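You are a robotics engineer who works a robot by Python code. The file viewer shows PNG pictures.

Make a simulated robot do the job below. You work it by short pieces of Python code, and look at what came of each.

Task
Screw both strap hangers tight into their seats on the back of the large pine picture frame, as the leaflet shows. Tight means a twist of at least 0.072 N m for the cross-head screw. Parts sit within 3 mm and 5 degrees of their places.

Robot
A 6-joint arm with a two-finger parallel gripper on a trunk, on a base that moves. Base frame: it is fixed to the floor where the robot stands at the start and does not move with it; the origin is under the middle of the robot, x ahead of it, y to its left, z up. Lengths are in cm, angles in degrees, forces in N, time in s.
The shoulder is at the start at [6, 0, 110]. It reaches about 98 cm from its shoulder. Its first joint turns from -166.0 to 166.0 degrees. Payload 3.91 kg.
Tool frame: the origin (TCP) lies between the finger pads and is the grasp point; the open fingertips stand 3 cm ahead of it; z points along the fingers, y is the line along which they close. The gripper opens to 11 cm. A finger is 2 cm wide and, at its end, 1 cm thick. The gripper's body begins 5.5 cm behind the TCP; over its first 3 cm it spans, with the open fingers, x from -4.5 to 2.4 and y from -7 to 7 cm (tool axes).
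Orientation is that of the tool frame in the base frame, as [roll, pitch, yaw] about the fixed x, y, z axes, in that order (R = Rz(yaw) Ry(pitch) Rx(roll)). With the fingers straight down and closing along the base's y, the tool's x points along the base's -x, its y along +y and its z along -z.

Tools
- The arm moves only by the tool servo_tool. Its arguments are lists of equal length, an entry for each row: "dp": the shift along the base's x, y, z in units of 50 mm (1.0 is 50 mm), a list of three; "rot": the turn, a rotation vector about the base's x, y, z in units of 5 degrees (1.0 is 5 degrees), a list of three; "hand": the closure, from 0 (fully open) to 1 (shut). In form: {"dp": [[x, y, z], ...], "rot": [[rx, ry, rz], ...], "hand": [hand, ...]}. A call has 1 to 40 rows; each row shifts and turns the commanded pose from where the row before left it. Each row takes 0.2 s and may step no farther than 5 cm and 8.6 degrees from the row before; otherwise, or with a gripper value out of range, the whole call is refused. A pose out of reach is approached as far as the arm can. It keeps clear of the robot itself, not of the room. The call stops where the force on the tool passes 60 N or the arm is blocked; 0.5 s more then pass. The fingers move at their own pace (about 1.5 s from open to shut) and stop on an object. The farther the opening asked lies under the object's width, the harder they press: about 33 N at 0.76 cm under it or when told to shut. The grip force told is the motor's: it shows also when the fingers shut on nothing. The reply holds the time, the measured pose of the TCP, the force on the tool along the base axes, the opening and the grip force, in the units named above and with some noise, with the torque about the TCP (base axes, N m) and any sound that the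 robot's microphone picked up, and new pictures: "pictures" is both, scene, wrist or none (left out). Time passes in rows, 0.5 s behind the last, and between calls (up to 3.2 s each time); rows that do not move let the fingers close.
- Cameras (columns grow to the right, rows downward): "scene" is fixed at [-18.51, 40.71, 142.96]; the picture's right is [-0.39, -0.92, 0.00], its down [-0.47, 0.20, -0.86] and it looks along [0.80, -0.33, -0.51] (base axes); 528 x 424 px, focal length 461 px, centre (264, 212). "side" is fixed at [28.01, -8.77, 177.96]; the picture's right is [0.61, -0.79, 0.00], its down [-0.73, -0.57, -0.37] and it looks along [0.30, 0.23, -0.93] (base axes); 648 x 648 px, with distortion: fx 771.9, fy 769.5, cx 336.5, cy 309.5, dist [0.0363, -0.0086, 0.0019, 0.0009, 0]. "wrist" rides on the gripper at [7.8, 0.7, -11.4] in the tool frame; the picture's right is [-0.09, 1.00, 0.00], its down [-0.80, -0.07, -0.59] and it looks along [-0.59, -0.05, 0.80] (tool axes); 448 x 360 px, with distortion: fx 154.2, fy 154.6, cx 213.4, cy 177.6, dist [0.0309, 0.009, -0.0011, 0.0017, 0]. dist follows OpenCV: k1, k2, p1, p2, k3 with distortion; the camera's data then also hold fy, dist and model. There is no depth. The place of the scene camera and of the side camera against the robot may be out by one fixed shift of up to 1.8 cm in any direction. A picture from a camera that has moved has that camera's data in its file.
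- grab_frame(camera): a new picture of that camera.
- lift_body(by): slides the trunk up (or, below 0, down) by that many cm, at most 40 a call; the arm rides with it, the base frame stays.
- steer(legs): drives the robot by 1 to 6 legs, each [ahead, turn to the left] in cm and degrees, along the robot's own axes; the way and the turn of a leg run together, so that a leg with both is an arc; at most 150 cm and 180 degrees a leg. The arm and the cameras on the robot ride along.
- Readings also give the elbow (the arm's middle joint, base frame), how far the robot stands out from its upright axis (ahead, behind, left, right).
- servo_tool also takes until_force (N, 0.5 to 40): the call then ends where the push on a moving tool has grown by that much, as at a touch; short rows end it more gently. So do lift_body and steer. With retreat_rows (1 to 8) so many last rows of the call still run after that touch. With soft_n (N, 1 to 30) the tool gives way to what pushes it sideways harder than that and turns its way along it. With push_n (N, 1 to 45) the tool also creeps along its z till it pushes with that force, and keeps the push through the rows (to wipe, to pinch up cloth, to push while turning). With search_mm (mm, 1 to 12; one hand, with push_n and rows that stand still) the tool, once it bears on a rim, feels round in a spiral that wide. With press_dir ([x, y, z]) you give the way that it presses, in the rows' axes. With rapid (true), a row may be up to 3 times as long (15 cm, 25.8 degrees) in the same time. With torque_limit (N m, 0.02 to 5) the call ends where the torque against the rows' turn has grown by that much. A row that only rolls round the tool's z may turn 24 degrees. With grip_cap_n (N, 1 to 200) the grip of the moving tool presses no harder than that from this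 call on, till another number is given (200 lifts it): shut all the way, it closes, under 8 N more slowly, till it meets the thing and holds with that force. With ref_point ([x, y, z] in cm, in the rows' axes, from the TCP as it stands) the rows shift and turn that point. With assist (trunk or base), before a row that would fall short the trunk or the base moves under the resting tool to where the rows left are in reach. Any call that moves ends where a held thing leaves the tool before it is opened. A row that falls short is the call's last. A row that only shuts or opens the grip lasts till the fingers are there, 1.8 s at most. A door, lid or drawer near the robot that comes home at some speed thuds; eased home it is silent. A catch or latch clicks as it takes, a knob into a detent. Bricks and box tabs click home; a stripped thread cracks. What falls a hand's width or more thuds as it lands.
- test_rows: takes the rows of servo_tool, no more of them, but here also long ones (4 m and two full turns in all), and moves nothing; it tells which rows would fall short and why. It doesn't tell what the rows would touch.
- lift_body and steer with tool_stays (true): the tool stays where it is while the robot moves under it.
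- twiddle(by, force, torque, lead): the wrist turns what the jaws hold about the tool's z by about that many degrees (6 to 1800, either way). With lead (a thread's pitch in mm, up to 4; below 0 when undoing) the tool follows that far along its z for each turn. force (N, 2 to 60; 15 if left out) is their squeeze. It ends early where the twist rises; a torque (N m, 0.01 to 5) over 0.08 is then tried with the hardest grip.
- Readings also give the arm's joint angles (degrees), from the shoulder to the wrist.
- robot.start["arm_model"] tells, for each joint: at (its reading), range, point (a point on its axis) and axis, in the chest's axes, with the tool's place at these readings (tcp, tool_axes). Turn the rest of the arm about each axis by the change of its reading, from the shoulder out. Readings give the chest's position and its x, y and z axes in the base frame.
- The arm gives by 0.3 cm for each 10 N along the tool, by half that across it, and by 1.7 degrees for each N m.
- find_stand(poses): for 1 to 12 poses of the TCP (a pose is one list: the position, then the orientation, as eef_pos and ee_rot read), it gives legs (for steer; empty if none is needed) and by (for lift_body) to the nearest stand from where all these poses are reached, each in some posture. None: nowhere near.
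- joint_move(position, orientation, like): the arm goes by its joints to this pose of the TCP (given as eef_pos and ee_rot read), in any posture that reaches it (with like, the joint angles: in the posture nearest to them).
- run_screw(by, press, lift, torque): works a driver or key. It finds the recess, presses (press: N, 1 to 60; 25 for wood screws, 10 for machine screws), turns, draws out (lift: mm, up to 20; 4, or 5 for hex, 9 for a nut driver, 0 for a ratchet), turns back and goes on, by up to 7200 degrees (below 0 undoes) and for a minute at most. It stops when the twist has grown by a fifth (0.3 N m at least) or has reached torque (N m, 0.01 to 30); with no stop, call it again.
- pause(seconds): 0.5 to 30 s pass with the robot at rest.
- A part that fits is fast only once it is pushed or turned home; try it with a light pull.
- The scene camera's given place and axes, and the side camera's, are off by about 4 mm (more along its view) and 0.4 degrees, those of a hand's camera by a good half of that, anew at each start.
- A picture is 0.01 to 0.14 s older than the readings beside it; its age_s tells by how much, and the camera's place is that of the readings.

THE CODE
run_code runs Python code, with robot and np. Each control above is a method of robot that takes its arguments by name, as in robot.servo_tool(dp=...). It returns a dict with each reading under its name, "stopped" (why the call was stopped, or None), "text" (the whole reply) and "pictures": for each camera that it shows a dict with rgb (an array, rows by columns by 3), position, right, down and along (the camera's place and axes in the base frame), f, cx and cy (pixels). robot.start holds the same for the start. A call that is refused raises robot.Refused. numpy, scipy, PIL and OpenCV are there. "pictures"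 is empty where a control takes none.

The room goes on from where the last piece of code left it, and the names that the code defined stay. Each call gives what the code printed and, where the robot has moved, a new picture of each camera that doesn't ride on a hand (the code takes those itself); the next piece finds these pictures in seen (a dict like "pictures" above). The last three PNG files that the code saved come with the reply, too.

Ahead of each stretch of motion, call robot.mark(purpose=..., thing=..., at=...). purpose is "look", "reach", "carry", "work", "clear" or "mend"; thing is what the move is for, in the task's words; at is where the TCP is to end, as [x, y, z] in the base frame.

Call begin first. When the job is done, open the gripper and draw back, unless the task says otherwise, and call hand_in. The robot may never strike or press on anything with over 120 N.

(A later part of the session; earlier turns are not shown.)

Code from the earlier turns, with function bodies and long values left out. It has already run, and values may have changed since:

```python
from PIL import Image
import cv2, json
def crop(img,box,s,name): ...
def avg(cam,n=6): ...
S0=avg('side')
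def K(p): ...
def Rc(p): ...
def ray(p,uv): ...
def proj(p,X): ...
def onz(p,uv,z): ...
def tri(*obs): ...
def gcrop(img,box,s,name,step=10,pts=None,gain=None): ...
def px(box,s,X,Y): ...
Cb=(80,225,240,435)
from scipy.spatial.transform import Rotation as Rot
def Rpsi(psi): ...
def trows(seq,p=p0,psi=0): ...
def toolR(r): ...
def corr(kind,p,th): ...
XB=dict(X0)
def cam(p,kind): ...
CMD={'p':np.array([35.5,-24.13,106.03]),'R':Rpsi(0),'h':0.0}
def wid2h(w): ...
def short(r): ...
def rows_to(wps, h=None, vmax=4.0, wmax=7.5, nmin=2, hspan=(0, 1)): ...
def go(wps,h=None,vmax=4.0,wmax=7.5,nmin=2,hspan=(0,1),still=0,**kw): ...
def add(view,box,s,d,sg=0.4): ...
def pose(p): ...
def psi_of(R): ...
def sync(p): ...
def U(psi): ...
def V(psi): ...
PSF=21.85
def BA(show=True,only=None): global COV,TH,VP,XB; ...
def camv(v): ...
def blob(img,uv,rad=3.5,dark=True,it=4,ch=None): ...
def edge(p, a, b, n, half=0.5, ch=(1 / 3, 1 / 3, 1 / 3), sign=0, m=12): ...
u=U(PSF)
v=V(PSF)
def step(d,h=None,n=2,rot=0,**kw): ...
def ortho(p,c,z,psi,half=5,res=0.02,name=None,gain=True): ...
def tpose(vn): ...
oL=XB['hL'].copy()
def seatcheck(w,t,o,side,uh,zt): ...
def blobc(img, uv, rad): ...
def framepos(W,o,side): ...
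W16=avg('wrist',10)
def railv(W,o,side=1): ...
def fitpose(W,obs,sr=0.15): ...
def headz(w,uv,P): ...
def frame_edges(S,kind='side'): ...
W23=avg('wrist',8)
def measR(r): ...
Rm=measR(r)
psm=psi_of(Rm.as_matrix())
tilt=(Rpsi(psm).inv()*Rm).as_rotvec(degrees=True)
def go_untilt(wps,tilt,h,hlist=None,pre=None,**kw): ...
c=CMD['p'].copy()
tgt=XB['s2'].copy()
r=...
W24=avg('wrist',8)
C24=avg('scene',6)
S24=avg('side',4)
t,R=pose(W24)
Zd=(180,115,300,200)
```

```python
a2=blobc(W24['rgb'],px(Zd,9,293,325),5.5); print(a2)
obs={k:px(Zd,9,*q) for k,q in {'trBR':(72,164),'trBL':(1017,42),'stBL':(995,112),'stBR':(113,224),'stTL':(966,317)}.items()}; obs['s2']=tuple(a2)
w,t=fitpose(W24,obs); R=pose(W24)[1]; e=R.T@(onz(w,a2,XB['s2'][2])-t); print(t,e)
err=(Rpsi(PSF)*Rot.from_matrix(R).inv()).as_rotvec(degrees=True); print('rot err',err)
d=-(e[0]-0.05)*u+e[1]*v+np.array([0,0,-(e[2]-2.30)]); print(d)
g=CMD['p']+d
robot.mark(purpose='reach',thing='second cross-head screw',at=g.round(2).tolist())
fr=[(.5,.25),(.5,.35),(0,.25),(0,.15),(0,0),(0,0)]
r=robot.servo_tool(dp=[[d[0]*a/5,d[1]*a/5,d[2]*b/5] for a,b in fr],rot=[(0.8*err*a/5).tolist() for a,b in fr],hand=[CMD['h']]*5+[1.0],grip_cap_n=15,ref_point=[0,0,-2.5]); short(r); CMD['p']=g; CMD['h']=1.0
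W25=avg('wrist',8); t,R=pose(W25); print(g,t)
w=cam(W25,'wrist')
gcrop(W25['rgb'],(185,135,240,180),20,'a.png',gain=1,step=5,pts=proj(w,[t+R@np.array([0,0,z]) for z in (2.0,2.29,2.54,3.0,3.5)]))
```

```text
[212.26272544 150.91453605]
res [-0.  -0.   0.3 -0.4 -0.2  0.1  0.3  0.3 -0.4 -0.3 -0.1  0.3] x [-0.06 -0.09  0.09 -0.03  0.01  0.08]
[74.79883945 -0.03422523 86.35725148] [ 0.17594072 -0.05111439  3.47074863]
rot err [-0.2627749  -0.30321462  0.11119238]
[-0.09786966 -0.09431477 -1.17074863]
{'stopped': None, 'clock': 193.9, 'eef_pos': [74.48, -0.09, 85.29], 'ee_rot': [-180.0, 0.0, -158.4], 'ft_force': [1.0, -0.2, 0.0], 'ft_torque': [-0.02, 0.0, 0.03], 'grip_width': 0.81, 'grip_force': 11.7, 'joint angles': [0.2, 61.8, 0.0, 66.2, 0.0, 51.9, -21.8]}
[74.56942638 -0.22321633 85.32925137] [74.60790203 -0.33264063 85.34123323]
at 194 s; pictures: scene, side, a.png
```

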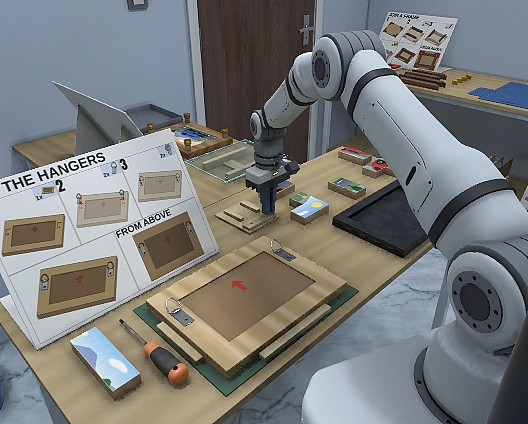

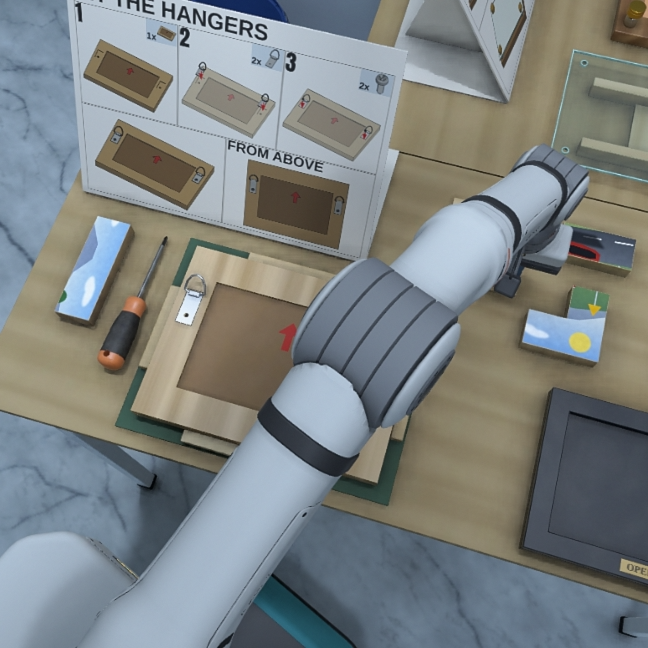

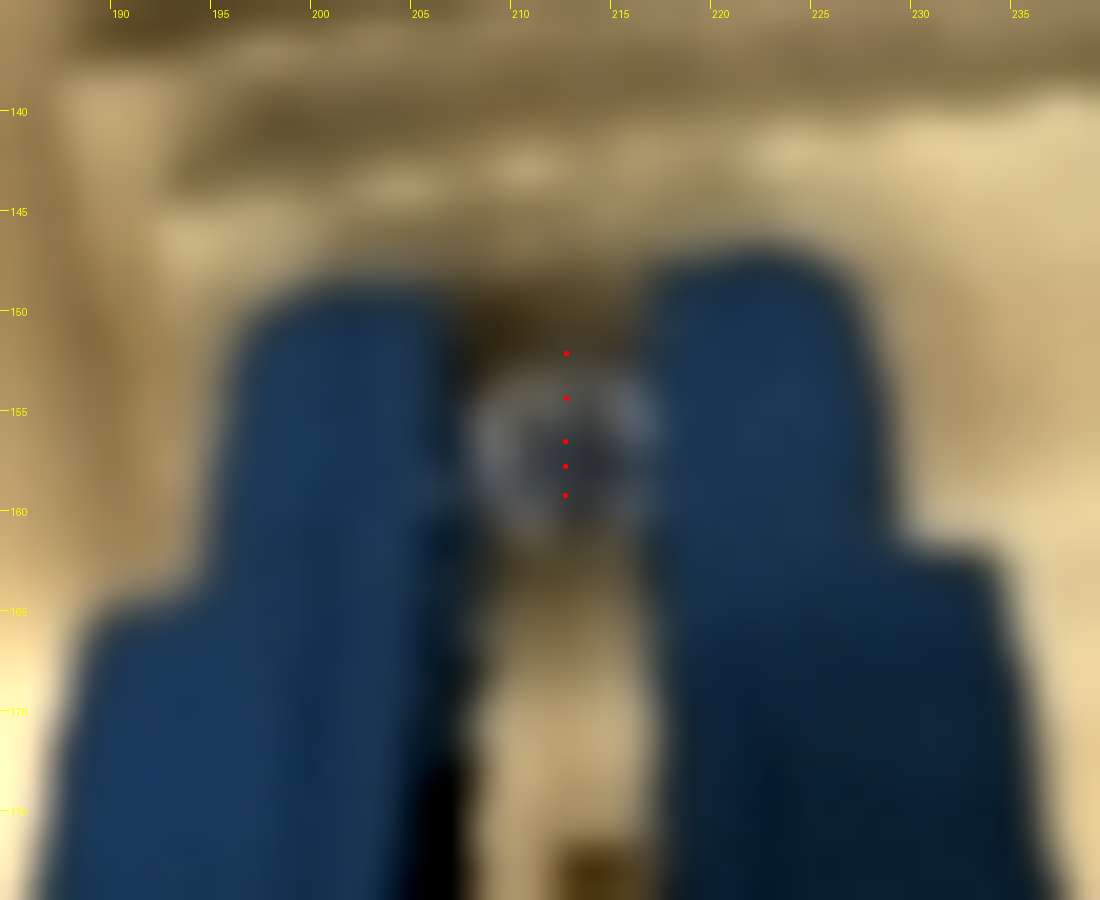

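```python
s=cam(S24,'side'); q0=blob(S0['rgb'],px(Cb,6,637,542),2.2); q1=blob(S24['rgb'],q0,3.2)
hl=onz(s,q1,83.27); print(q0,q1,hl,onz(s,q0,83.23),XB['hL'],frame_edges(S24))
c=CMD['p'].copy(); tgt=XB['hL']-0.06*v; tgt[2]=88.2
wps=[(c+[0,0,1.2],PSF),(c+[0,0,2.4],PSF),(c+[-3,1.8,5.3],PSF),((58,12,91.5),PSF),((45.6,26.5,90.5),PSF),((tgt[0],tgt[1]-0.1,89.2),PSF),(tgt,PSF)]
robot.mark(purpose='carry',thing='second cross-head screw',at=[tgt[0].round(2),tgt[1].round(2),86.4])
r=go(wps,vmax=3.0,grip_cap_n=24)
W26=avg('wrist',10); t,R=pose(W26); print(tgt,t); w=cam(W26,'wrist')
ui=blob(W26['rgb'],proj(w,hl),3.2); ui=blob(W26['rgb'],ui,3.2); print(ui)
for z in (83.23,83.32): print(z,'hole in tool',(R.T@(onz(w,ui,z)-t)).round(3))
framepos(W26,oL,-1)
gcrop(W26['rgb'],(185,125,240,170),20,'a.png',gain=1,step=5,pts=list(proj(w,[t+R@np.array([0,0,z]) for z in (2.29,3.0,3.5,4.0)]))+[ui])
```

```text
[185.84664538 314.99024231] [185.98692494 314.68423237] [43.96877682 29.29341225 83.27      ] [43.93242311 29.2948396  83.23      ] [43.96745964 29.31647782 83.22773738] {'L_in_a': -0.018, 'L_out_a': -0.028, 'L_out_b': -0.042, 'near_L': -0.127, 'far_L': -0.091, 'R_out_a': -0.065, 'near_R': -0.186, 'mat_R': -0.041, 'mat_near': -0.158}
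{'stopped': None, 'clock': 198.1, 'eef_pos': [44.01, 29.1, 88.35], 'ee_rot': [-179.9, 0.0, -158.4], 'ft_force': [0.0, -0.2, 0.3], 'ft_torque': [0.02, 0.03, -0.02], 'grip_width': 0.78, 'grip_force': 24.1, 'joint angles': [-37.6, 36.9, 0.0, 115.0, -0.2, 28.1, 16.1]}
[43.98979031 29.26078813 88.2       ] [44.07883379 29.13525937 88.40144049]
[213.19675522 145.72031463]
83.23 hole in tool [-0.046  0.031  5.171]
83.32 hole in tool [-0.004  0.035  5.081]
inner [-0.128 -0.127 -0.13 ] outer [-0.128 -0.136 -0.131] far [ 0.015 -0.005  0.009] axis minus insert: u 0.034 v -0.086
at 198 s; pictures: scene, side, a.png
```

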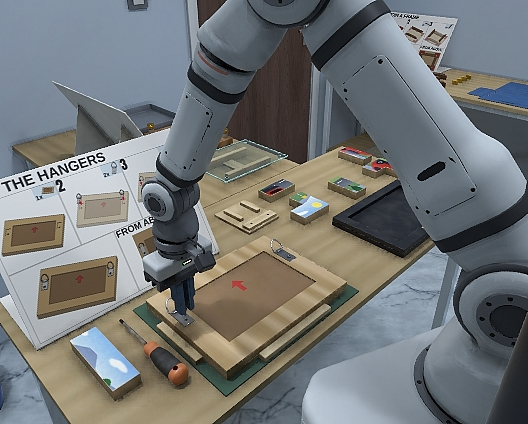

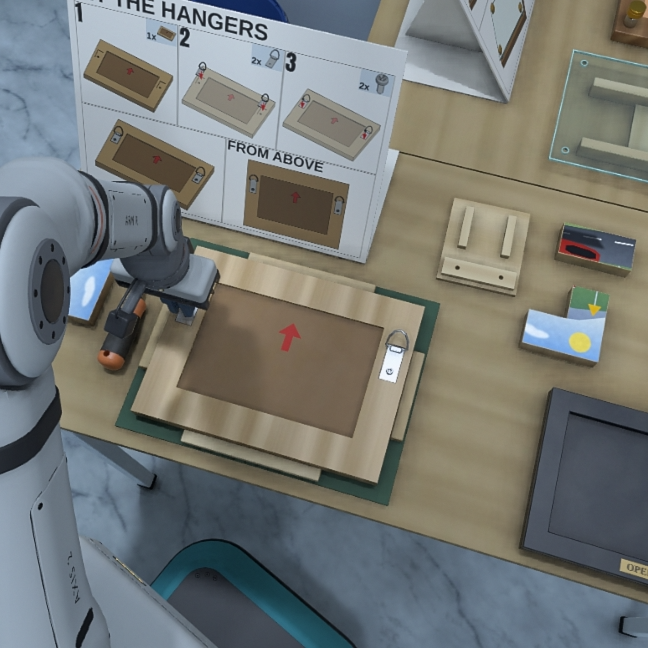

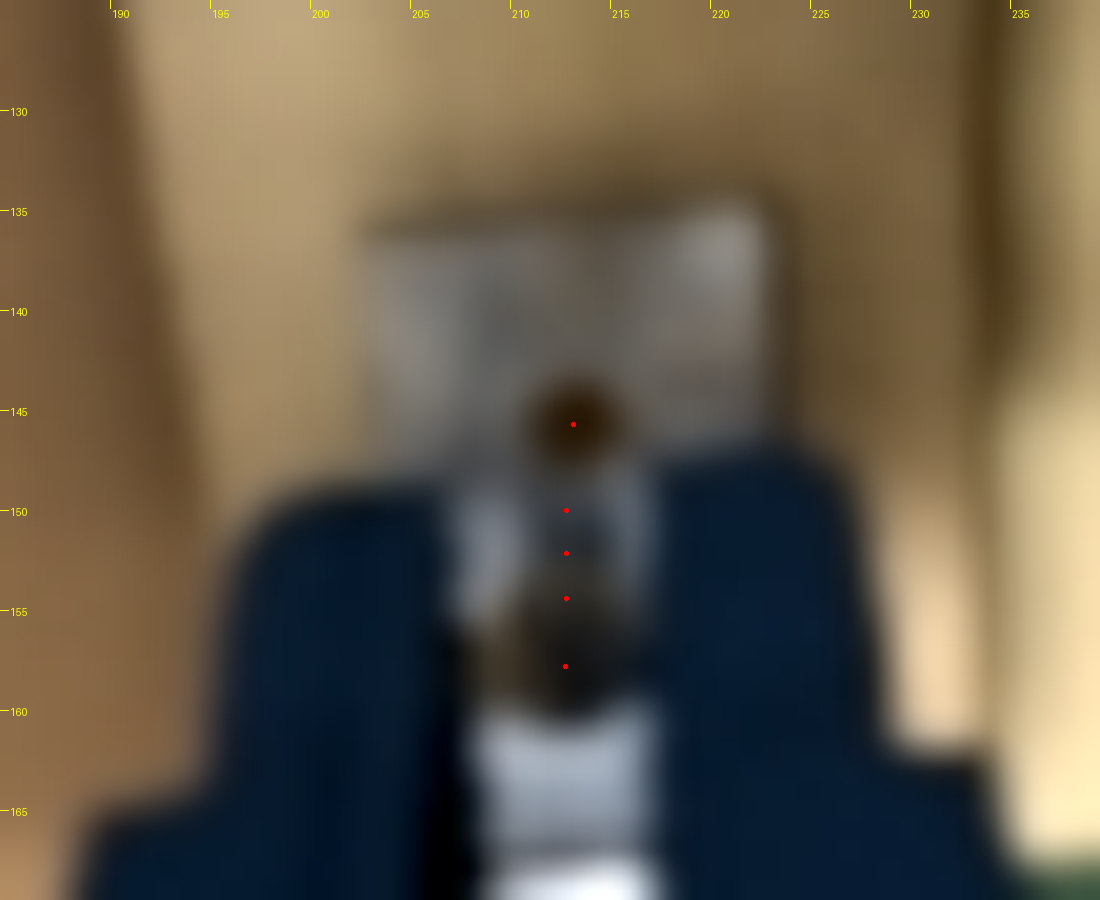

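```python
lat=(0.0*u+0.04*v)/5
zs=[-0.3,-0.3,-0.2,-0.15]+[-0.08]*14; n=len(zs)
dp=[[lat[0]/2*(i<2),lat[1]/2*(i<2),z/5] for i,z in enumerate(zs)]
r=robot.servo_tool(dp=dp,rot=[[0,0,0]]*n,hand=[1.0]*n,until_force=2.5); short(r)
W27=avg('wrist',10); C27=avg('scene',6); t,R=pose(W27); CMD['p']=CMD['p']+lat*5; CMD['p'][2]=t[2]; print(t)
w=cam(W27,'wrist'); framepos(W27,oL,-1)
gcrop(W27['rgb'],(195,135,231,166),30,'a.png',gain=1,step=5,pts=proj(w,[t+R@np.array([0,0,z]) for z in (2.29,3.0,3.5)]))
gcrop(C27['rgb'],(160,290,205,335),20,'b.png',step=5)
```

```text
{'stopped': "stopped in row 6: the force on the tool changed by as much as was asked; the commanded pose now lies on the row's line, as far along as the tool got", 'clock': 199.7, 'eef_pos': [44.02, 29.44, 87.33], 'ee_rot': [-180.0, 0.1, -158.4], 'ft_force': [-0.1, -0.3, 0.6], 'ft_torque': [0.02, -0.02, 0.02], 'grip_width': 0.78, 'grip_force': 23.9, 'joint angles': [-37.7, 38.3, 0.0, 114.5, -0.1, 27.1, 16.2]}
[44.06622206 29.32025159 87.3360374 ]
inner [-0.135 -0.135 -0.134] outer [-0.134 -0.119 -0.13 ] far [-0.092 -0.104 -0.091] axis minus insert: u 0.187 v 0.096
at 200 s; pictures: scene, side, a.png, b.png
```

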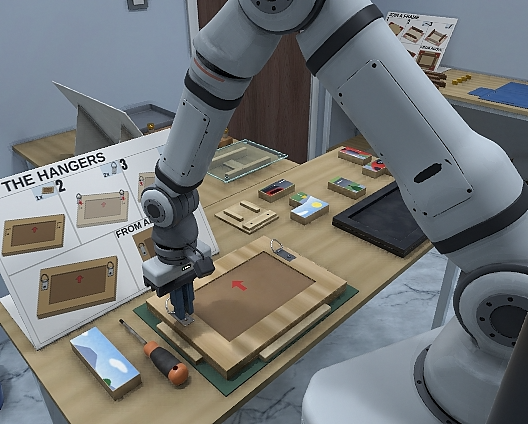

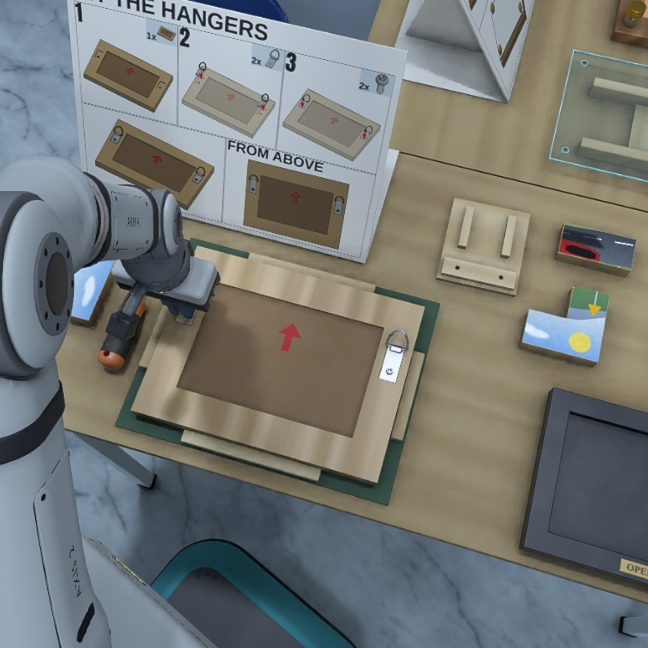

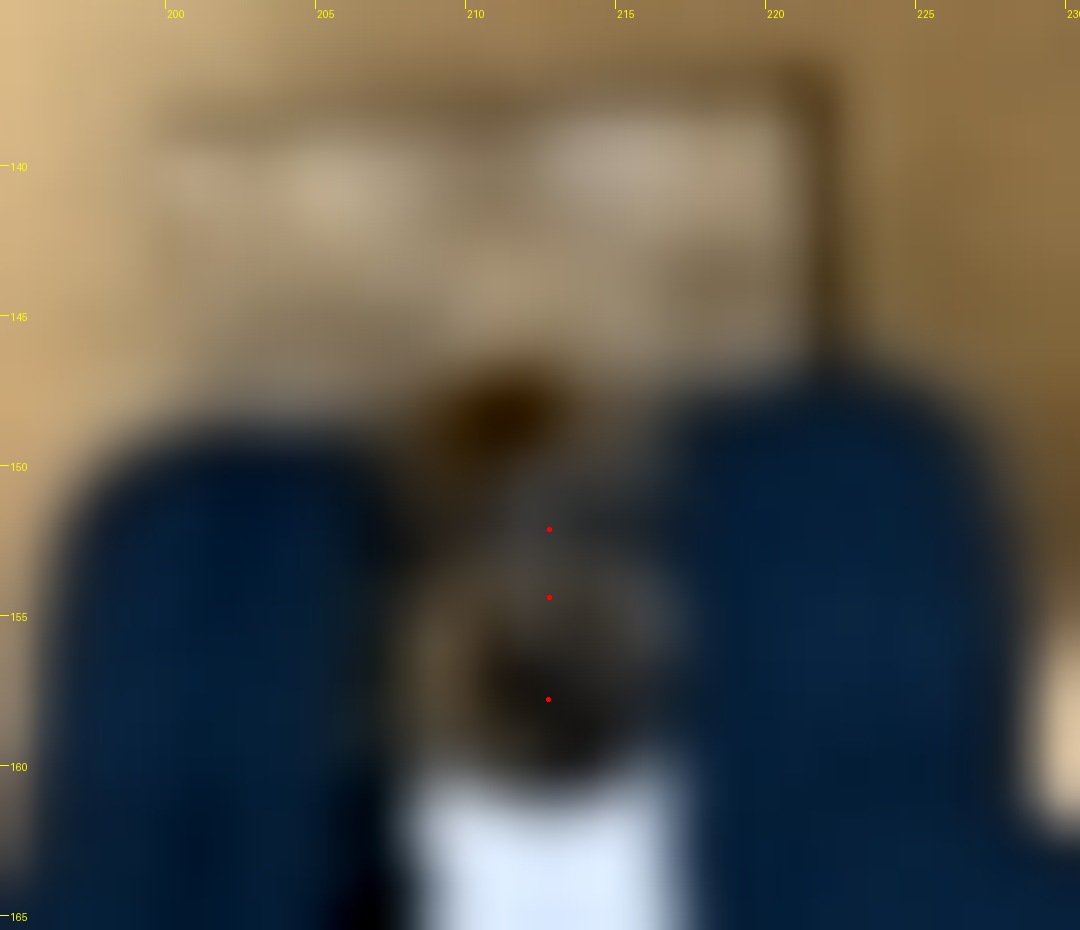

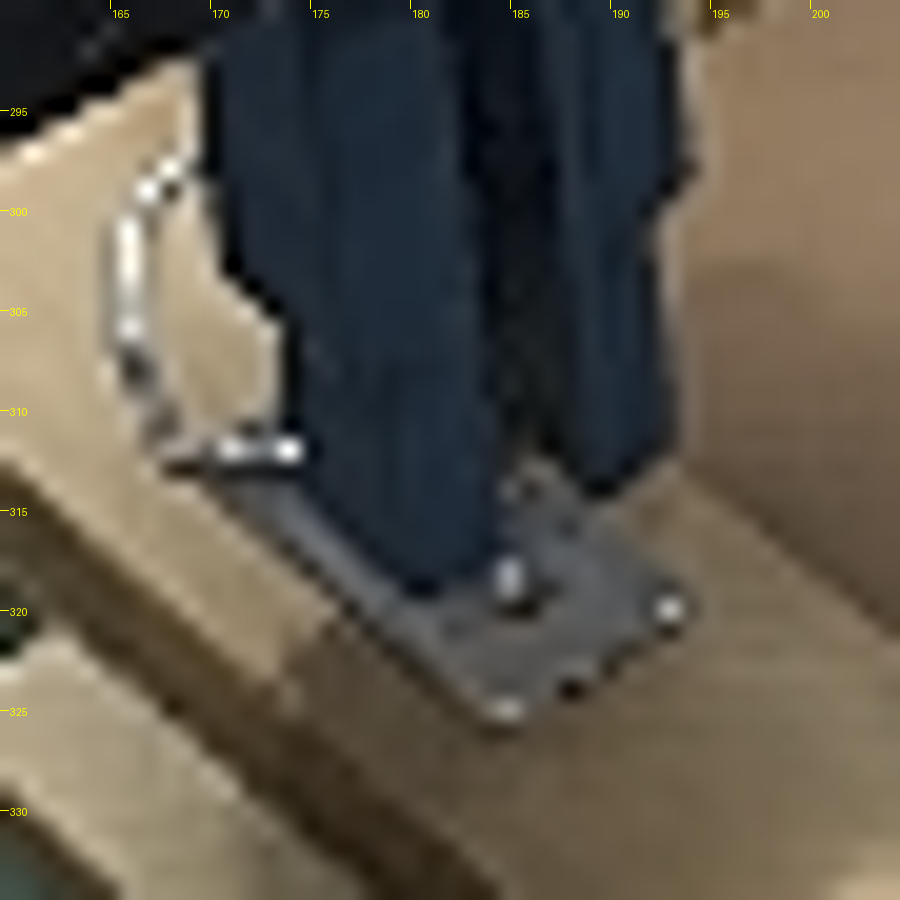

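```python
robot.mark(purpose='carry',thing='second cross-head screw',at=[43.98,29.15,86.4])
d=-0.15*u-0.15*v
r=robot.servo_tool(dp=[(np.array([0,0,0.06])/5+d/5*0.3).tolist(),(d/5*0.7).tolist()],rot=[[0,0,0]]*2,hand=[1.0]*2); short(r); CMD['p']=CMD['p']+d+[0,0,0.06]
W28=avg('wrist',10); t,R=pose(W28); print(t); w=cam(W28,'wrist'); framepos(W28,oL,-1)
gcrop(W28['rgb'],(195,135,231,166),30,'a.png',gain=1,step=5,pts=proj(w,[t+R@np.array([0,0,z]) for z in (2.29,3.0,4.05)]))
```

```text
{'stopped': None, 'clock': 200.4, 'eef_pos': [43.91, 29.1, 87.39], 'ee_rot': [-180.0, 0.1, -158.4], 'ft_force': [0.6, 0.3, 0.3], 'ft_torque': [0.01, 0.01, 0.03], 'grip_width': 0.78, 'grip_force': 24.6, 'joint angles': [-37.5, 38.0, 0.0, 115.0, -0.1, 26.9, 16.0]}
[44.02940513 29.17593015 87.36585863]
inner [-0.118 -0.114 -0.117] outer [-0.142 -0.118 -0.136] far [-0.1   -0.111 -0.102] axis minus insert: u 0.116 v -0.028
at 200 s; pictures: scene, side, a.png
```

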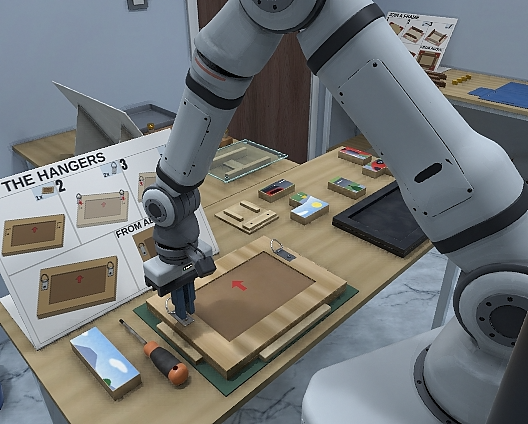

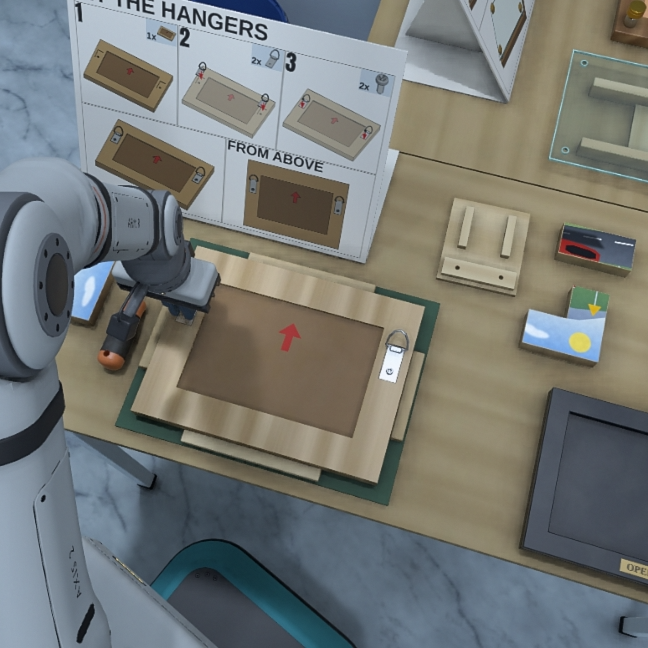

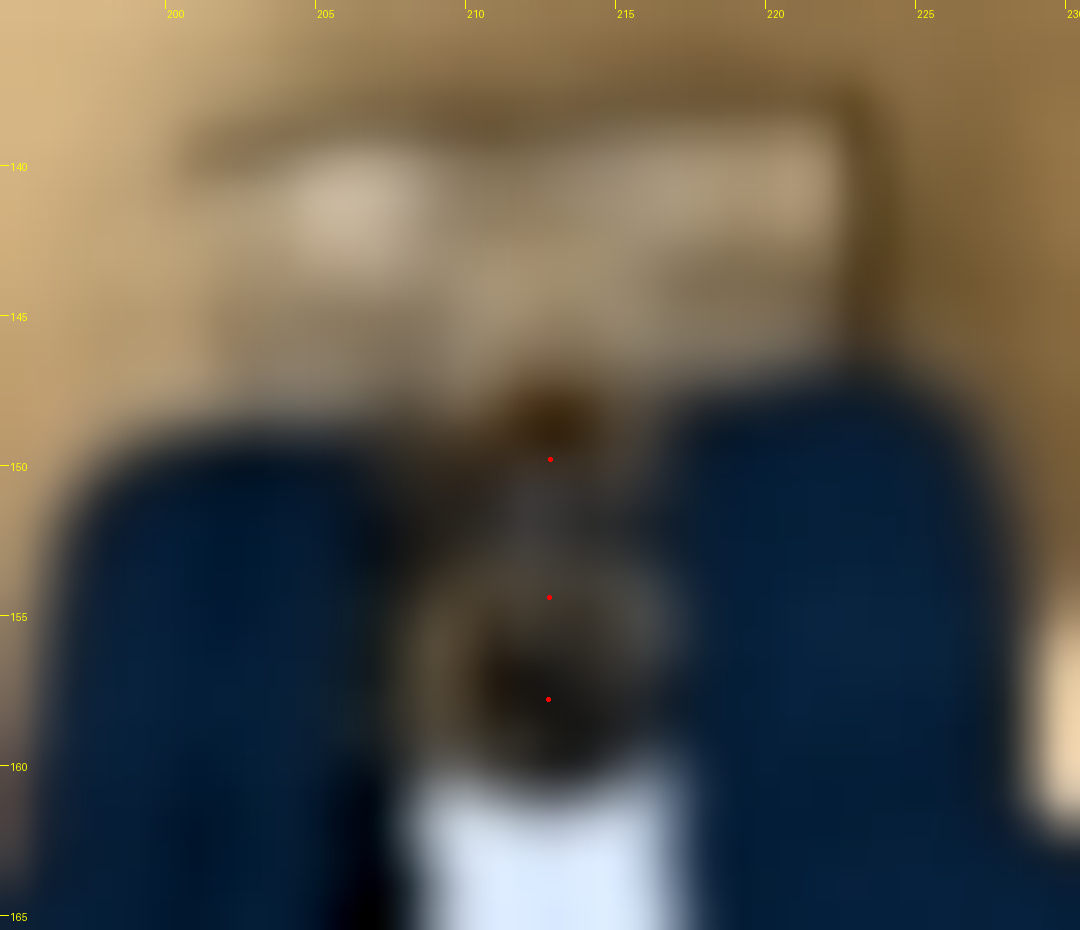

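```python
d=-0.13*u
zs=[0,0]+[-0.08]*15; n=len(zs)
dp=[[d[0]/10*(i<2),d[1]/10*(i<2),z/5] for i,z in enumerate(zs)]
r=robot.servo_tool(dp=dp,rot=[[0,0,0]]*n,hand=[1.0]*n,until_force=2.5); short(r)
W29=avg('wrist',10); C29=avg('scene',6); t,R=pose(W29); CMD['p']=CMD['p']+d; CMD['p'][2]=t[2]; print(t)
w=cam(W29,'wrist'); framepos(W29,oL,-1)
gcrop(W29['rgb'],(195,135,231,166),30,'a.png',gain=1,step=5,pts=proj(w,[t+R@np.array([0,0,z]) for z in (2.29,3.0,3.5)]))
gcrop(C29['rgb'],(160,290,205,335),20,'b.png',step=5)
```

```text
{'stopped': "stopped in row 10: the force on the tool changed by as much as was asked; the commanded pose now lies on the row's line, as far along as the tool got", 'clock': 203.0, 'eef_pos': [43.72, 29.03, 87.01], 'ee_rot': [-180.0, 0.1, -158.4], 'ft_force': [-0.3, 0.2, 0.6], 'ft_torque': [0.04, 0.02, -0.02], 'grip_width': 0.78, 'grip_force': 24.4, 'joint angles': [-37.6, 38.5, 0.0, 115.2, -0.1, 26.3, 16.2]}
[43.84718889 29.04515617 87.01763642]
inner [-0.211 -0.205 -0.209] outer [-0.193 -0.171 -0.188] far [-0.018 -0.037 -0.023] axis minus insert: u -0.186 v -0.01
at 203 s; pictures: scene, side, a.png, b.png
```

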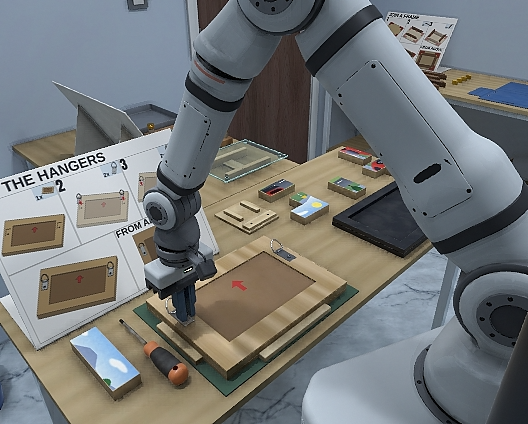

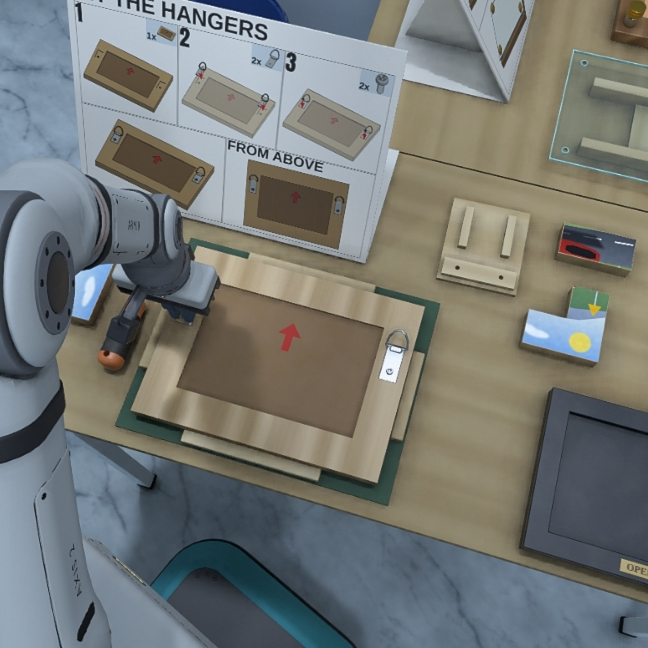

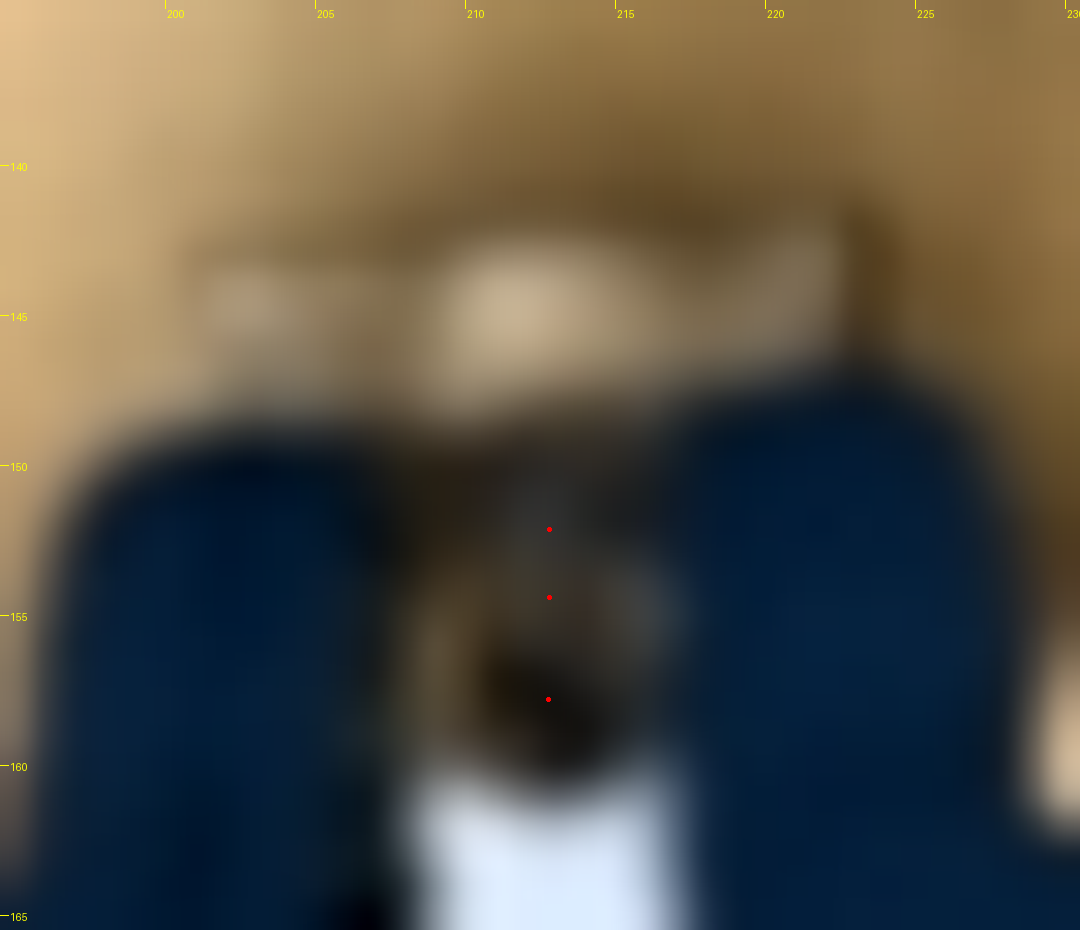

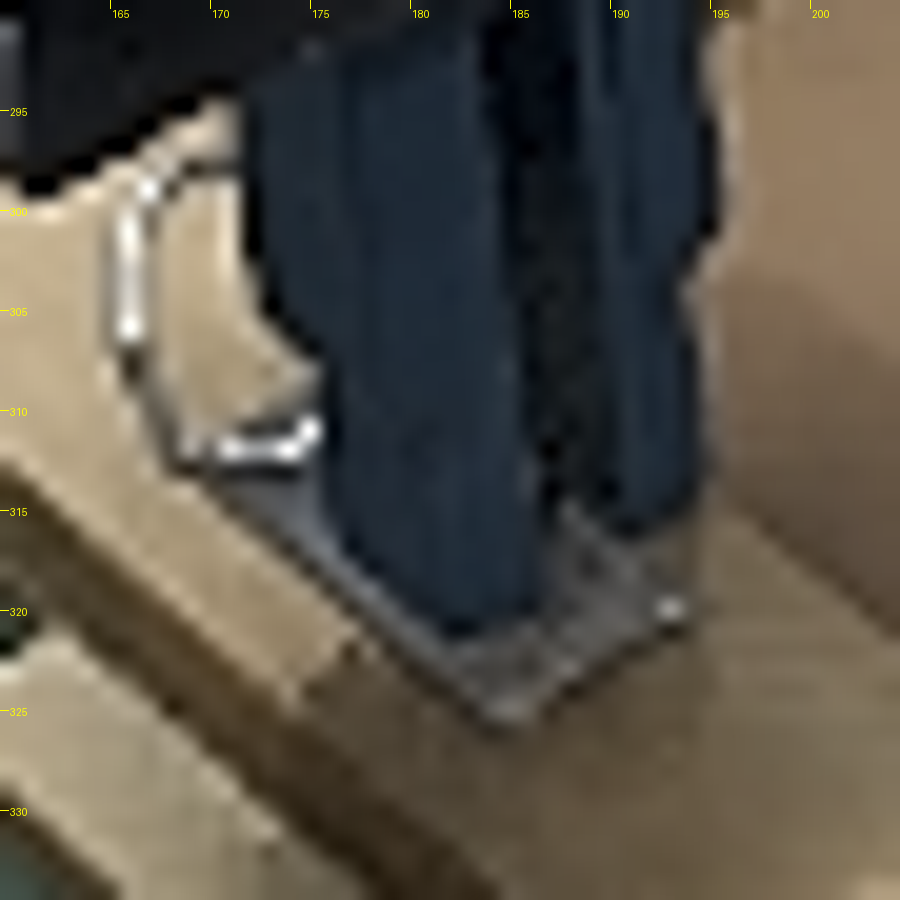

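```python
d=0.18*u
dp=[[d[0]/15,d[1]/15,0]]*3+[[0,0,0]]*6
r=robot.servo_tool(dp=dp,rot=[[0,0,0]]*9,hand=[1.0]*9,push_n=2); print(r['text'])
W30=avg('wrist',10); C30=avg('scene',6); t,R=pose(W30); CMD['p']=CMD['p']+d; CMD['p'][2]=t[2]; print(t)
w=cam(W30,'wrist'); framepos(W30,oL,-1)
gcrop(W30['rgb'],(195,135,231,166),30,'a.png',gain=1,step=5,pts=proj(w,[t+R@np.array([0,0,z]) for z in (2.29,3.0,3.5)]))
gcrop(C30['rgb'],(160,290,205,335),20,'b.png',step=5)
```

```text
clock: 205.2
eef_pos: [44.0, 29.25, 86.52]
ee_rot: [-180.0, 0.0, -158.4]
ft_force: [-1.1, -0.5, -0.5]
mean force: [0.25, -0.2, 0.01]
ft_torque: [0.02, 0.02, 0.04]
grip_width: 0.78
grip_force: 24.0
joint angles: [-37.6, 39.1, 0.0, 114.7, -0.1, 26.1, 16.1]
elbow: [28.2, 17.36, 138.68]
joints allow a turn about the tool's z of: [150.0, -190.0]
trunk travel left (down, up): [-52.5, 8.5]
robot x, y, heading: [-0.04, 0.24, 0.2]
stands out: [49.9, 26.0, 35.3, 26.3]
chest position: [0.03, 0.06, 110.1]
chest axes: [[1.0, 0.0001, -0.0001], [-0.0001, 1.0, -0.0001], [0.0001, 0.0001, 1.0]]
[44.0222578  29.16482861 86.52896075]
inner [-0.141 -0.139 -0.14 ] outer [-0.16  -0.153 -0.16 ] far [-0.144 -0.14  -0.138] axis minus insert: u 0.136 v -0.015
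at 205 s; pictures: scene, side, a.png, b.png
```

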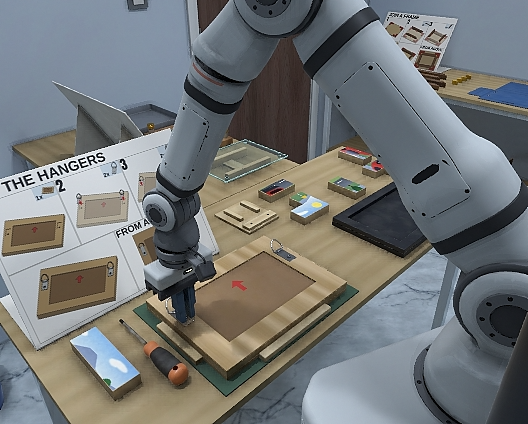

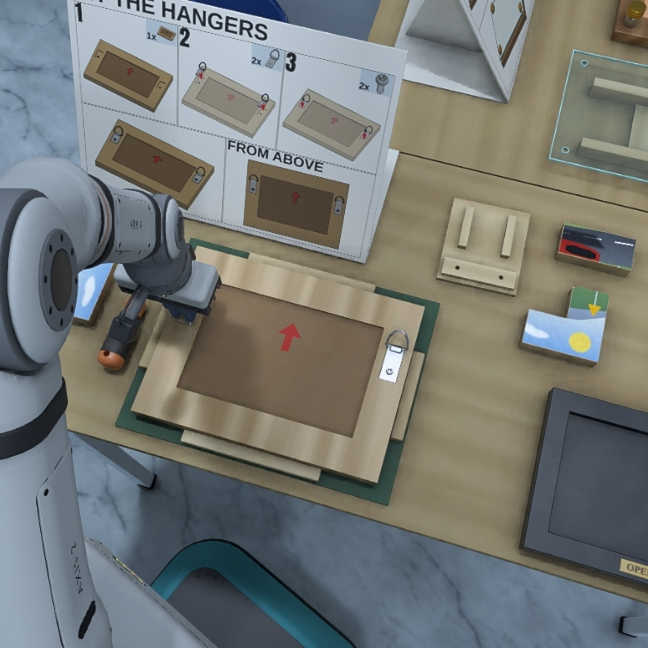

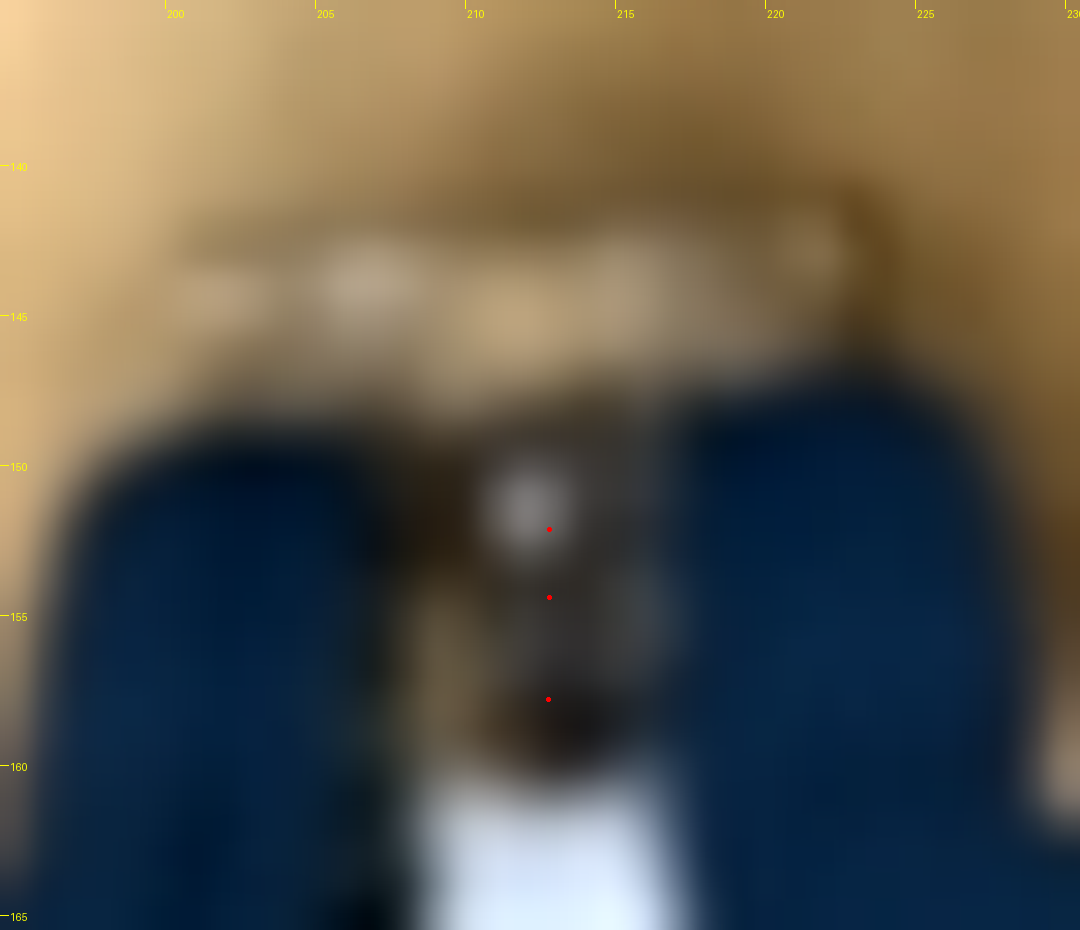

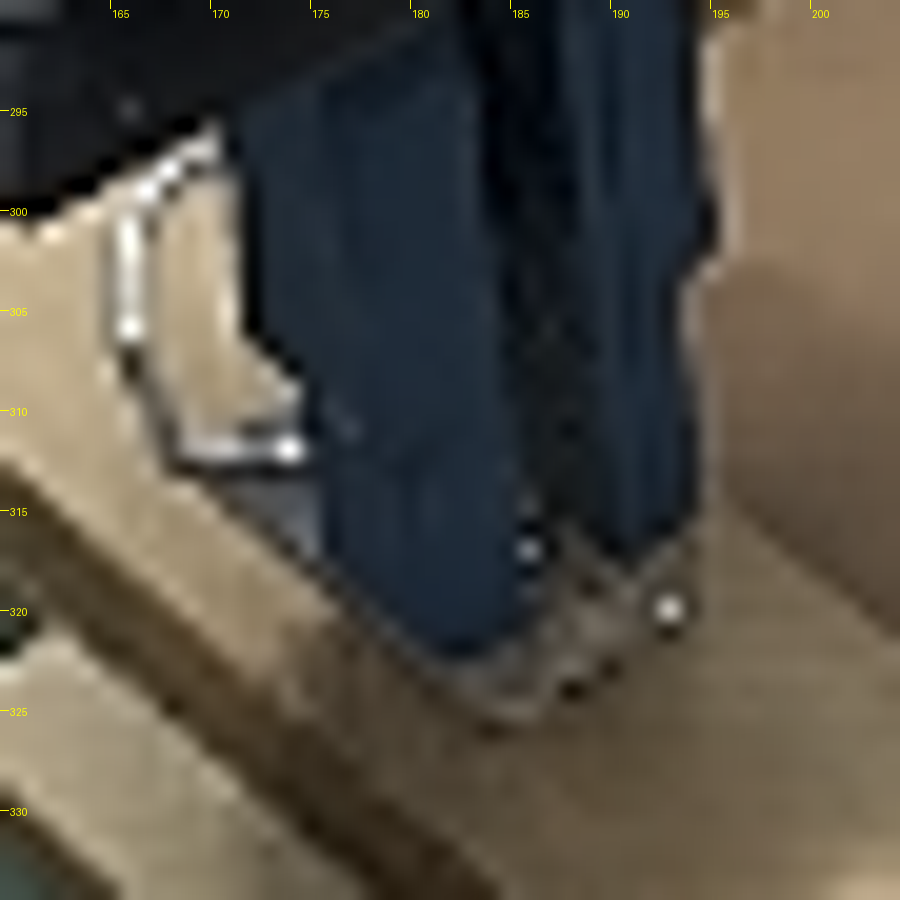

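```python
W30=avg('wrist',20); C30=avg('scene',16); S30=avg('side',12)
ims=[]
for W in (W16,W28,W29,W30):
    a=W['rgb'][136:168,201:225]; a=np.clip(((a-15).clip(0)/125.)**0.9*255,0,255).astype(np.uint8); ims.append(cv2.resize(a,None,fx=14,fy=14,interpolation=cv2.INTER_CUBIC))
Image.fromarray(np.hstack(ims)).save('a.png')
ims=[]
for C in (C27,C29,C30):
    a=C['rgb'][305:330,175:198]; a=np.clip(((a-10).clip(0)/130.)**0.8*255,0,255).astype(np.uint8); ims.append(cv2.resize(a,None,fx=19,fy=19,interpolation=cv2.INTER_CUBIC))
Image.fromarray(np.hstack(ims)).save('b.png')
gcrop(S30['rgb'],(160,295,205,335),22,'c.png',step=5,gain=1)
```

```text
at 205 s; pictures: a.png, b.png, c.png
```

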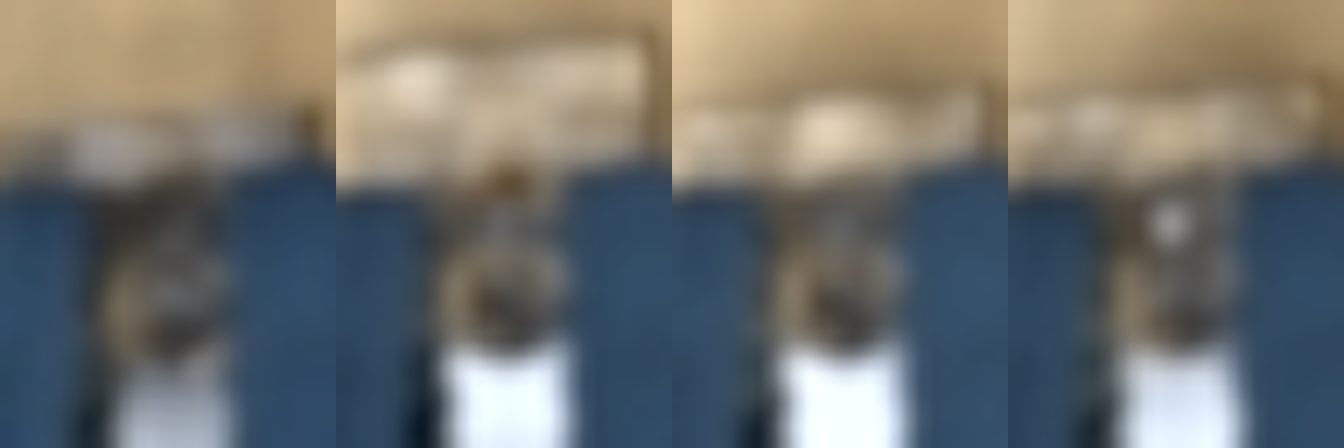

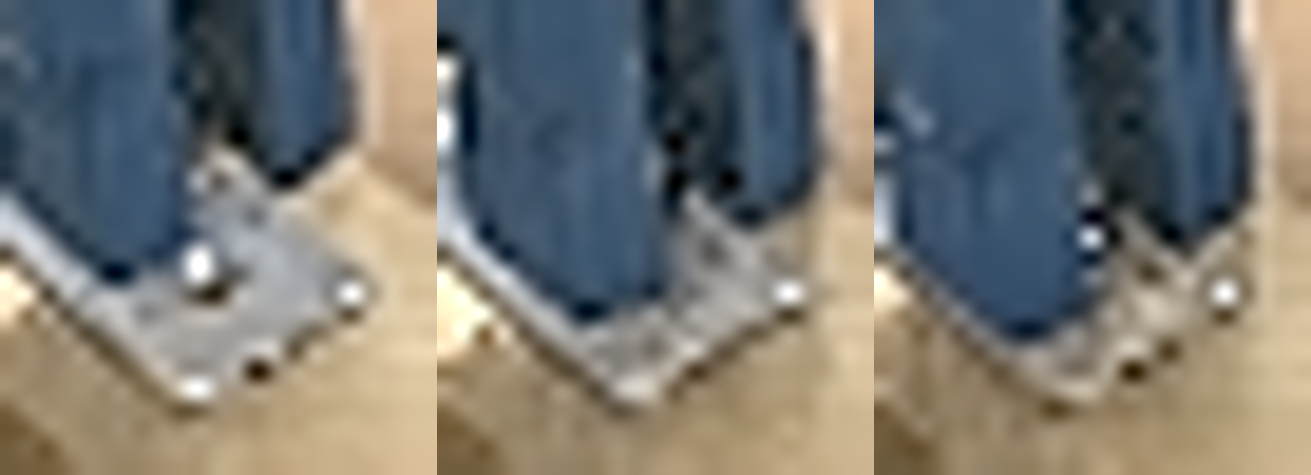

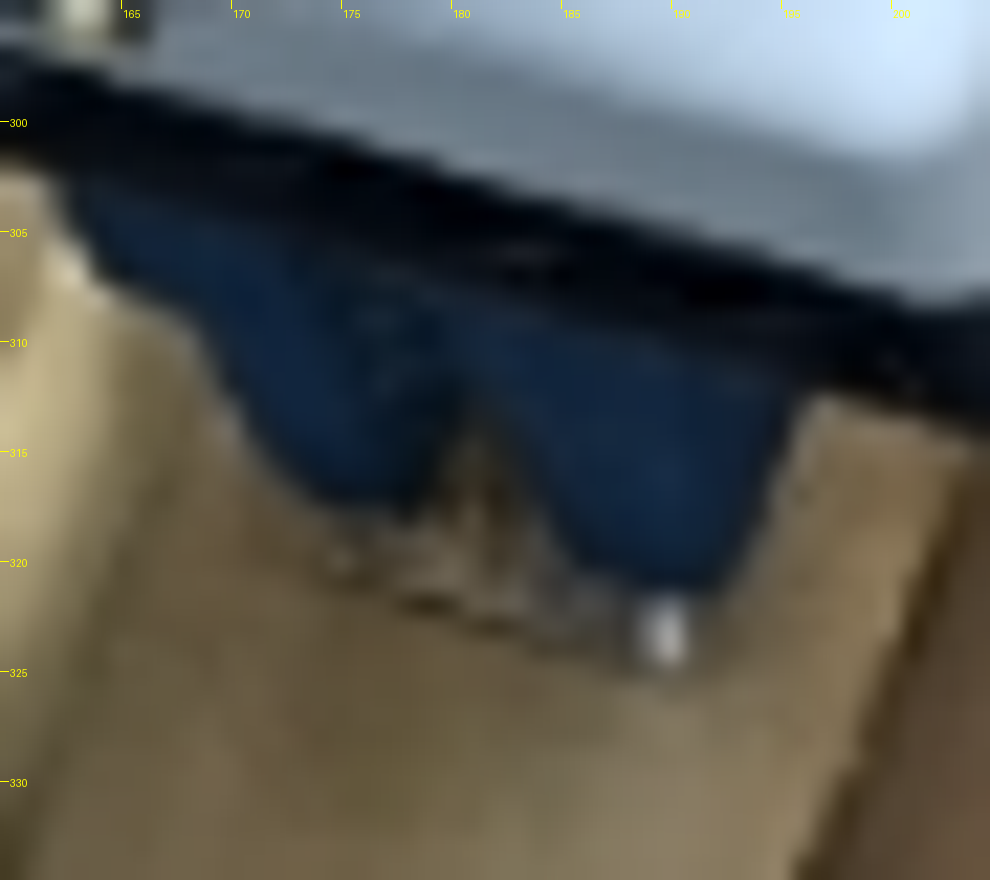

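```python
d=-0.05*u
robot.mark(purpose='work',thing='second cross-head screw',at=[43.95,29.18,86.35])
dp=[[d[0]/5,d[1]/5,0]]+[[0,0,0]]*5
r=robot.servo_tool(dp=dp,rot=[[0,0,0]]*6,hand=[1.0]*6,push_n=3); print(r['text'])
W31=avg('wrist',12); t,R=pose(W31); print(t); w=cam(W31,'wrist'); framepos(W31,oL,-1)
gcrop(W31['rgb'],(195,135,231,166),30,'a.png',gain=1,step=5,pts=proj(w,[t+R@np.array([0,0,z]) for z in (2.29,3.0,3.5)]))
```

```text
clock: 206.6
eef_pos: [43.84, 29.18, 86.38]
ee_rot: [-180.0, 0.0, -158.4]
ft_force: [-0.6, 0.8, 3.0]
mean force: [-0.08, -0.57, 2.47]
ft_torque: [0.0, 0.0, -0.03]
grip_width: 0.78
grip_force: 24.5
joint angles: [-37.6, 39.3, 0.0, 114.9, -0.1, 25.8, 16.1]
elbow: [28.33, 17.16, 138.95]
joints allow a turn about the tool's z of: [150.0, -190.0]
trunk travel left (down, up): [-52.5, 8.5]
robot x, y, heading: [-0.04, 0.24, 0.2]
stands out: [49.8, 26.0, 35.3, 26.3]
chest position: [0.01, 0.05, 110.1]
chest axes: [[1.0, 0.0001, 0.0], [-0.0001, 1.0, 0.0], [0.0, 0.0, 1.0]]
[43.94365097 29.15501295 86.38527463]
inner [-0.155 -0.153 -0.152] outer [-0.148 -0.14  -0.148] far [-0.077 -0.08  -0.077] axis minus insert: u -0.003 v 0.009
at 207 s; pictures: scene, side, a.png
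```

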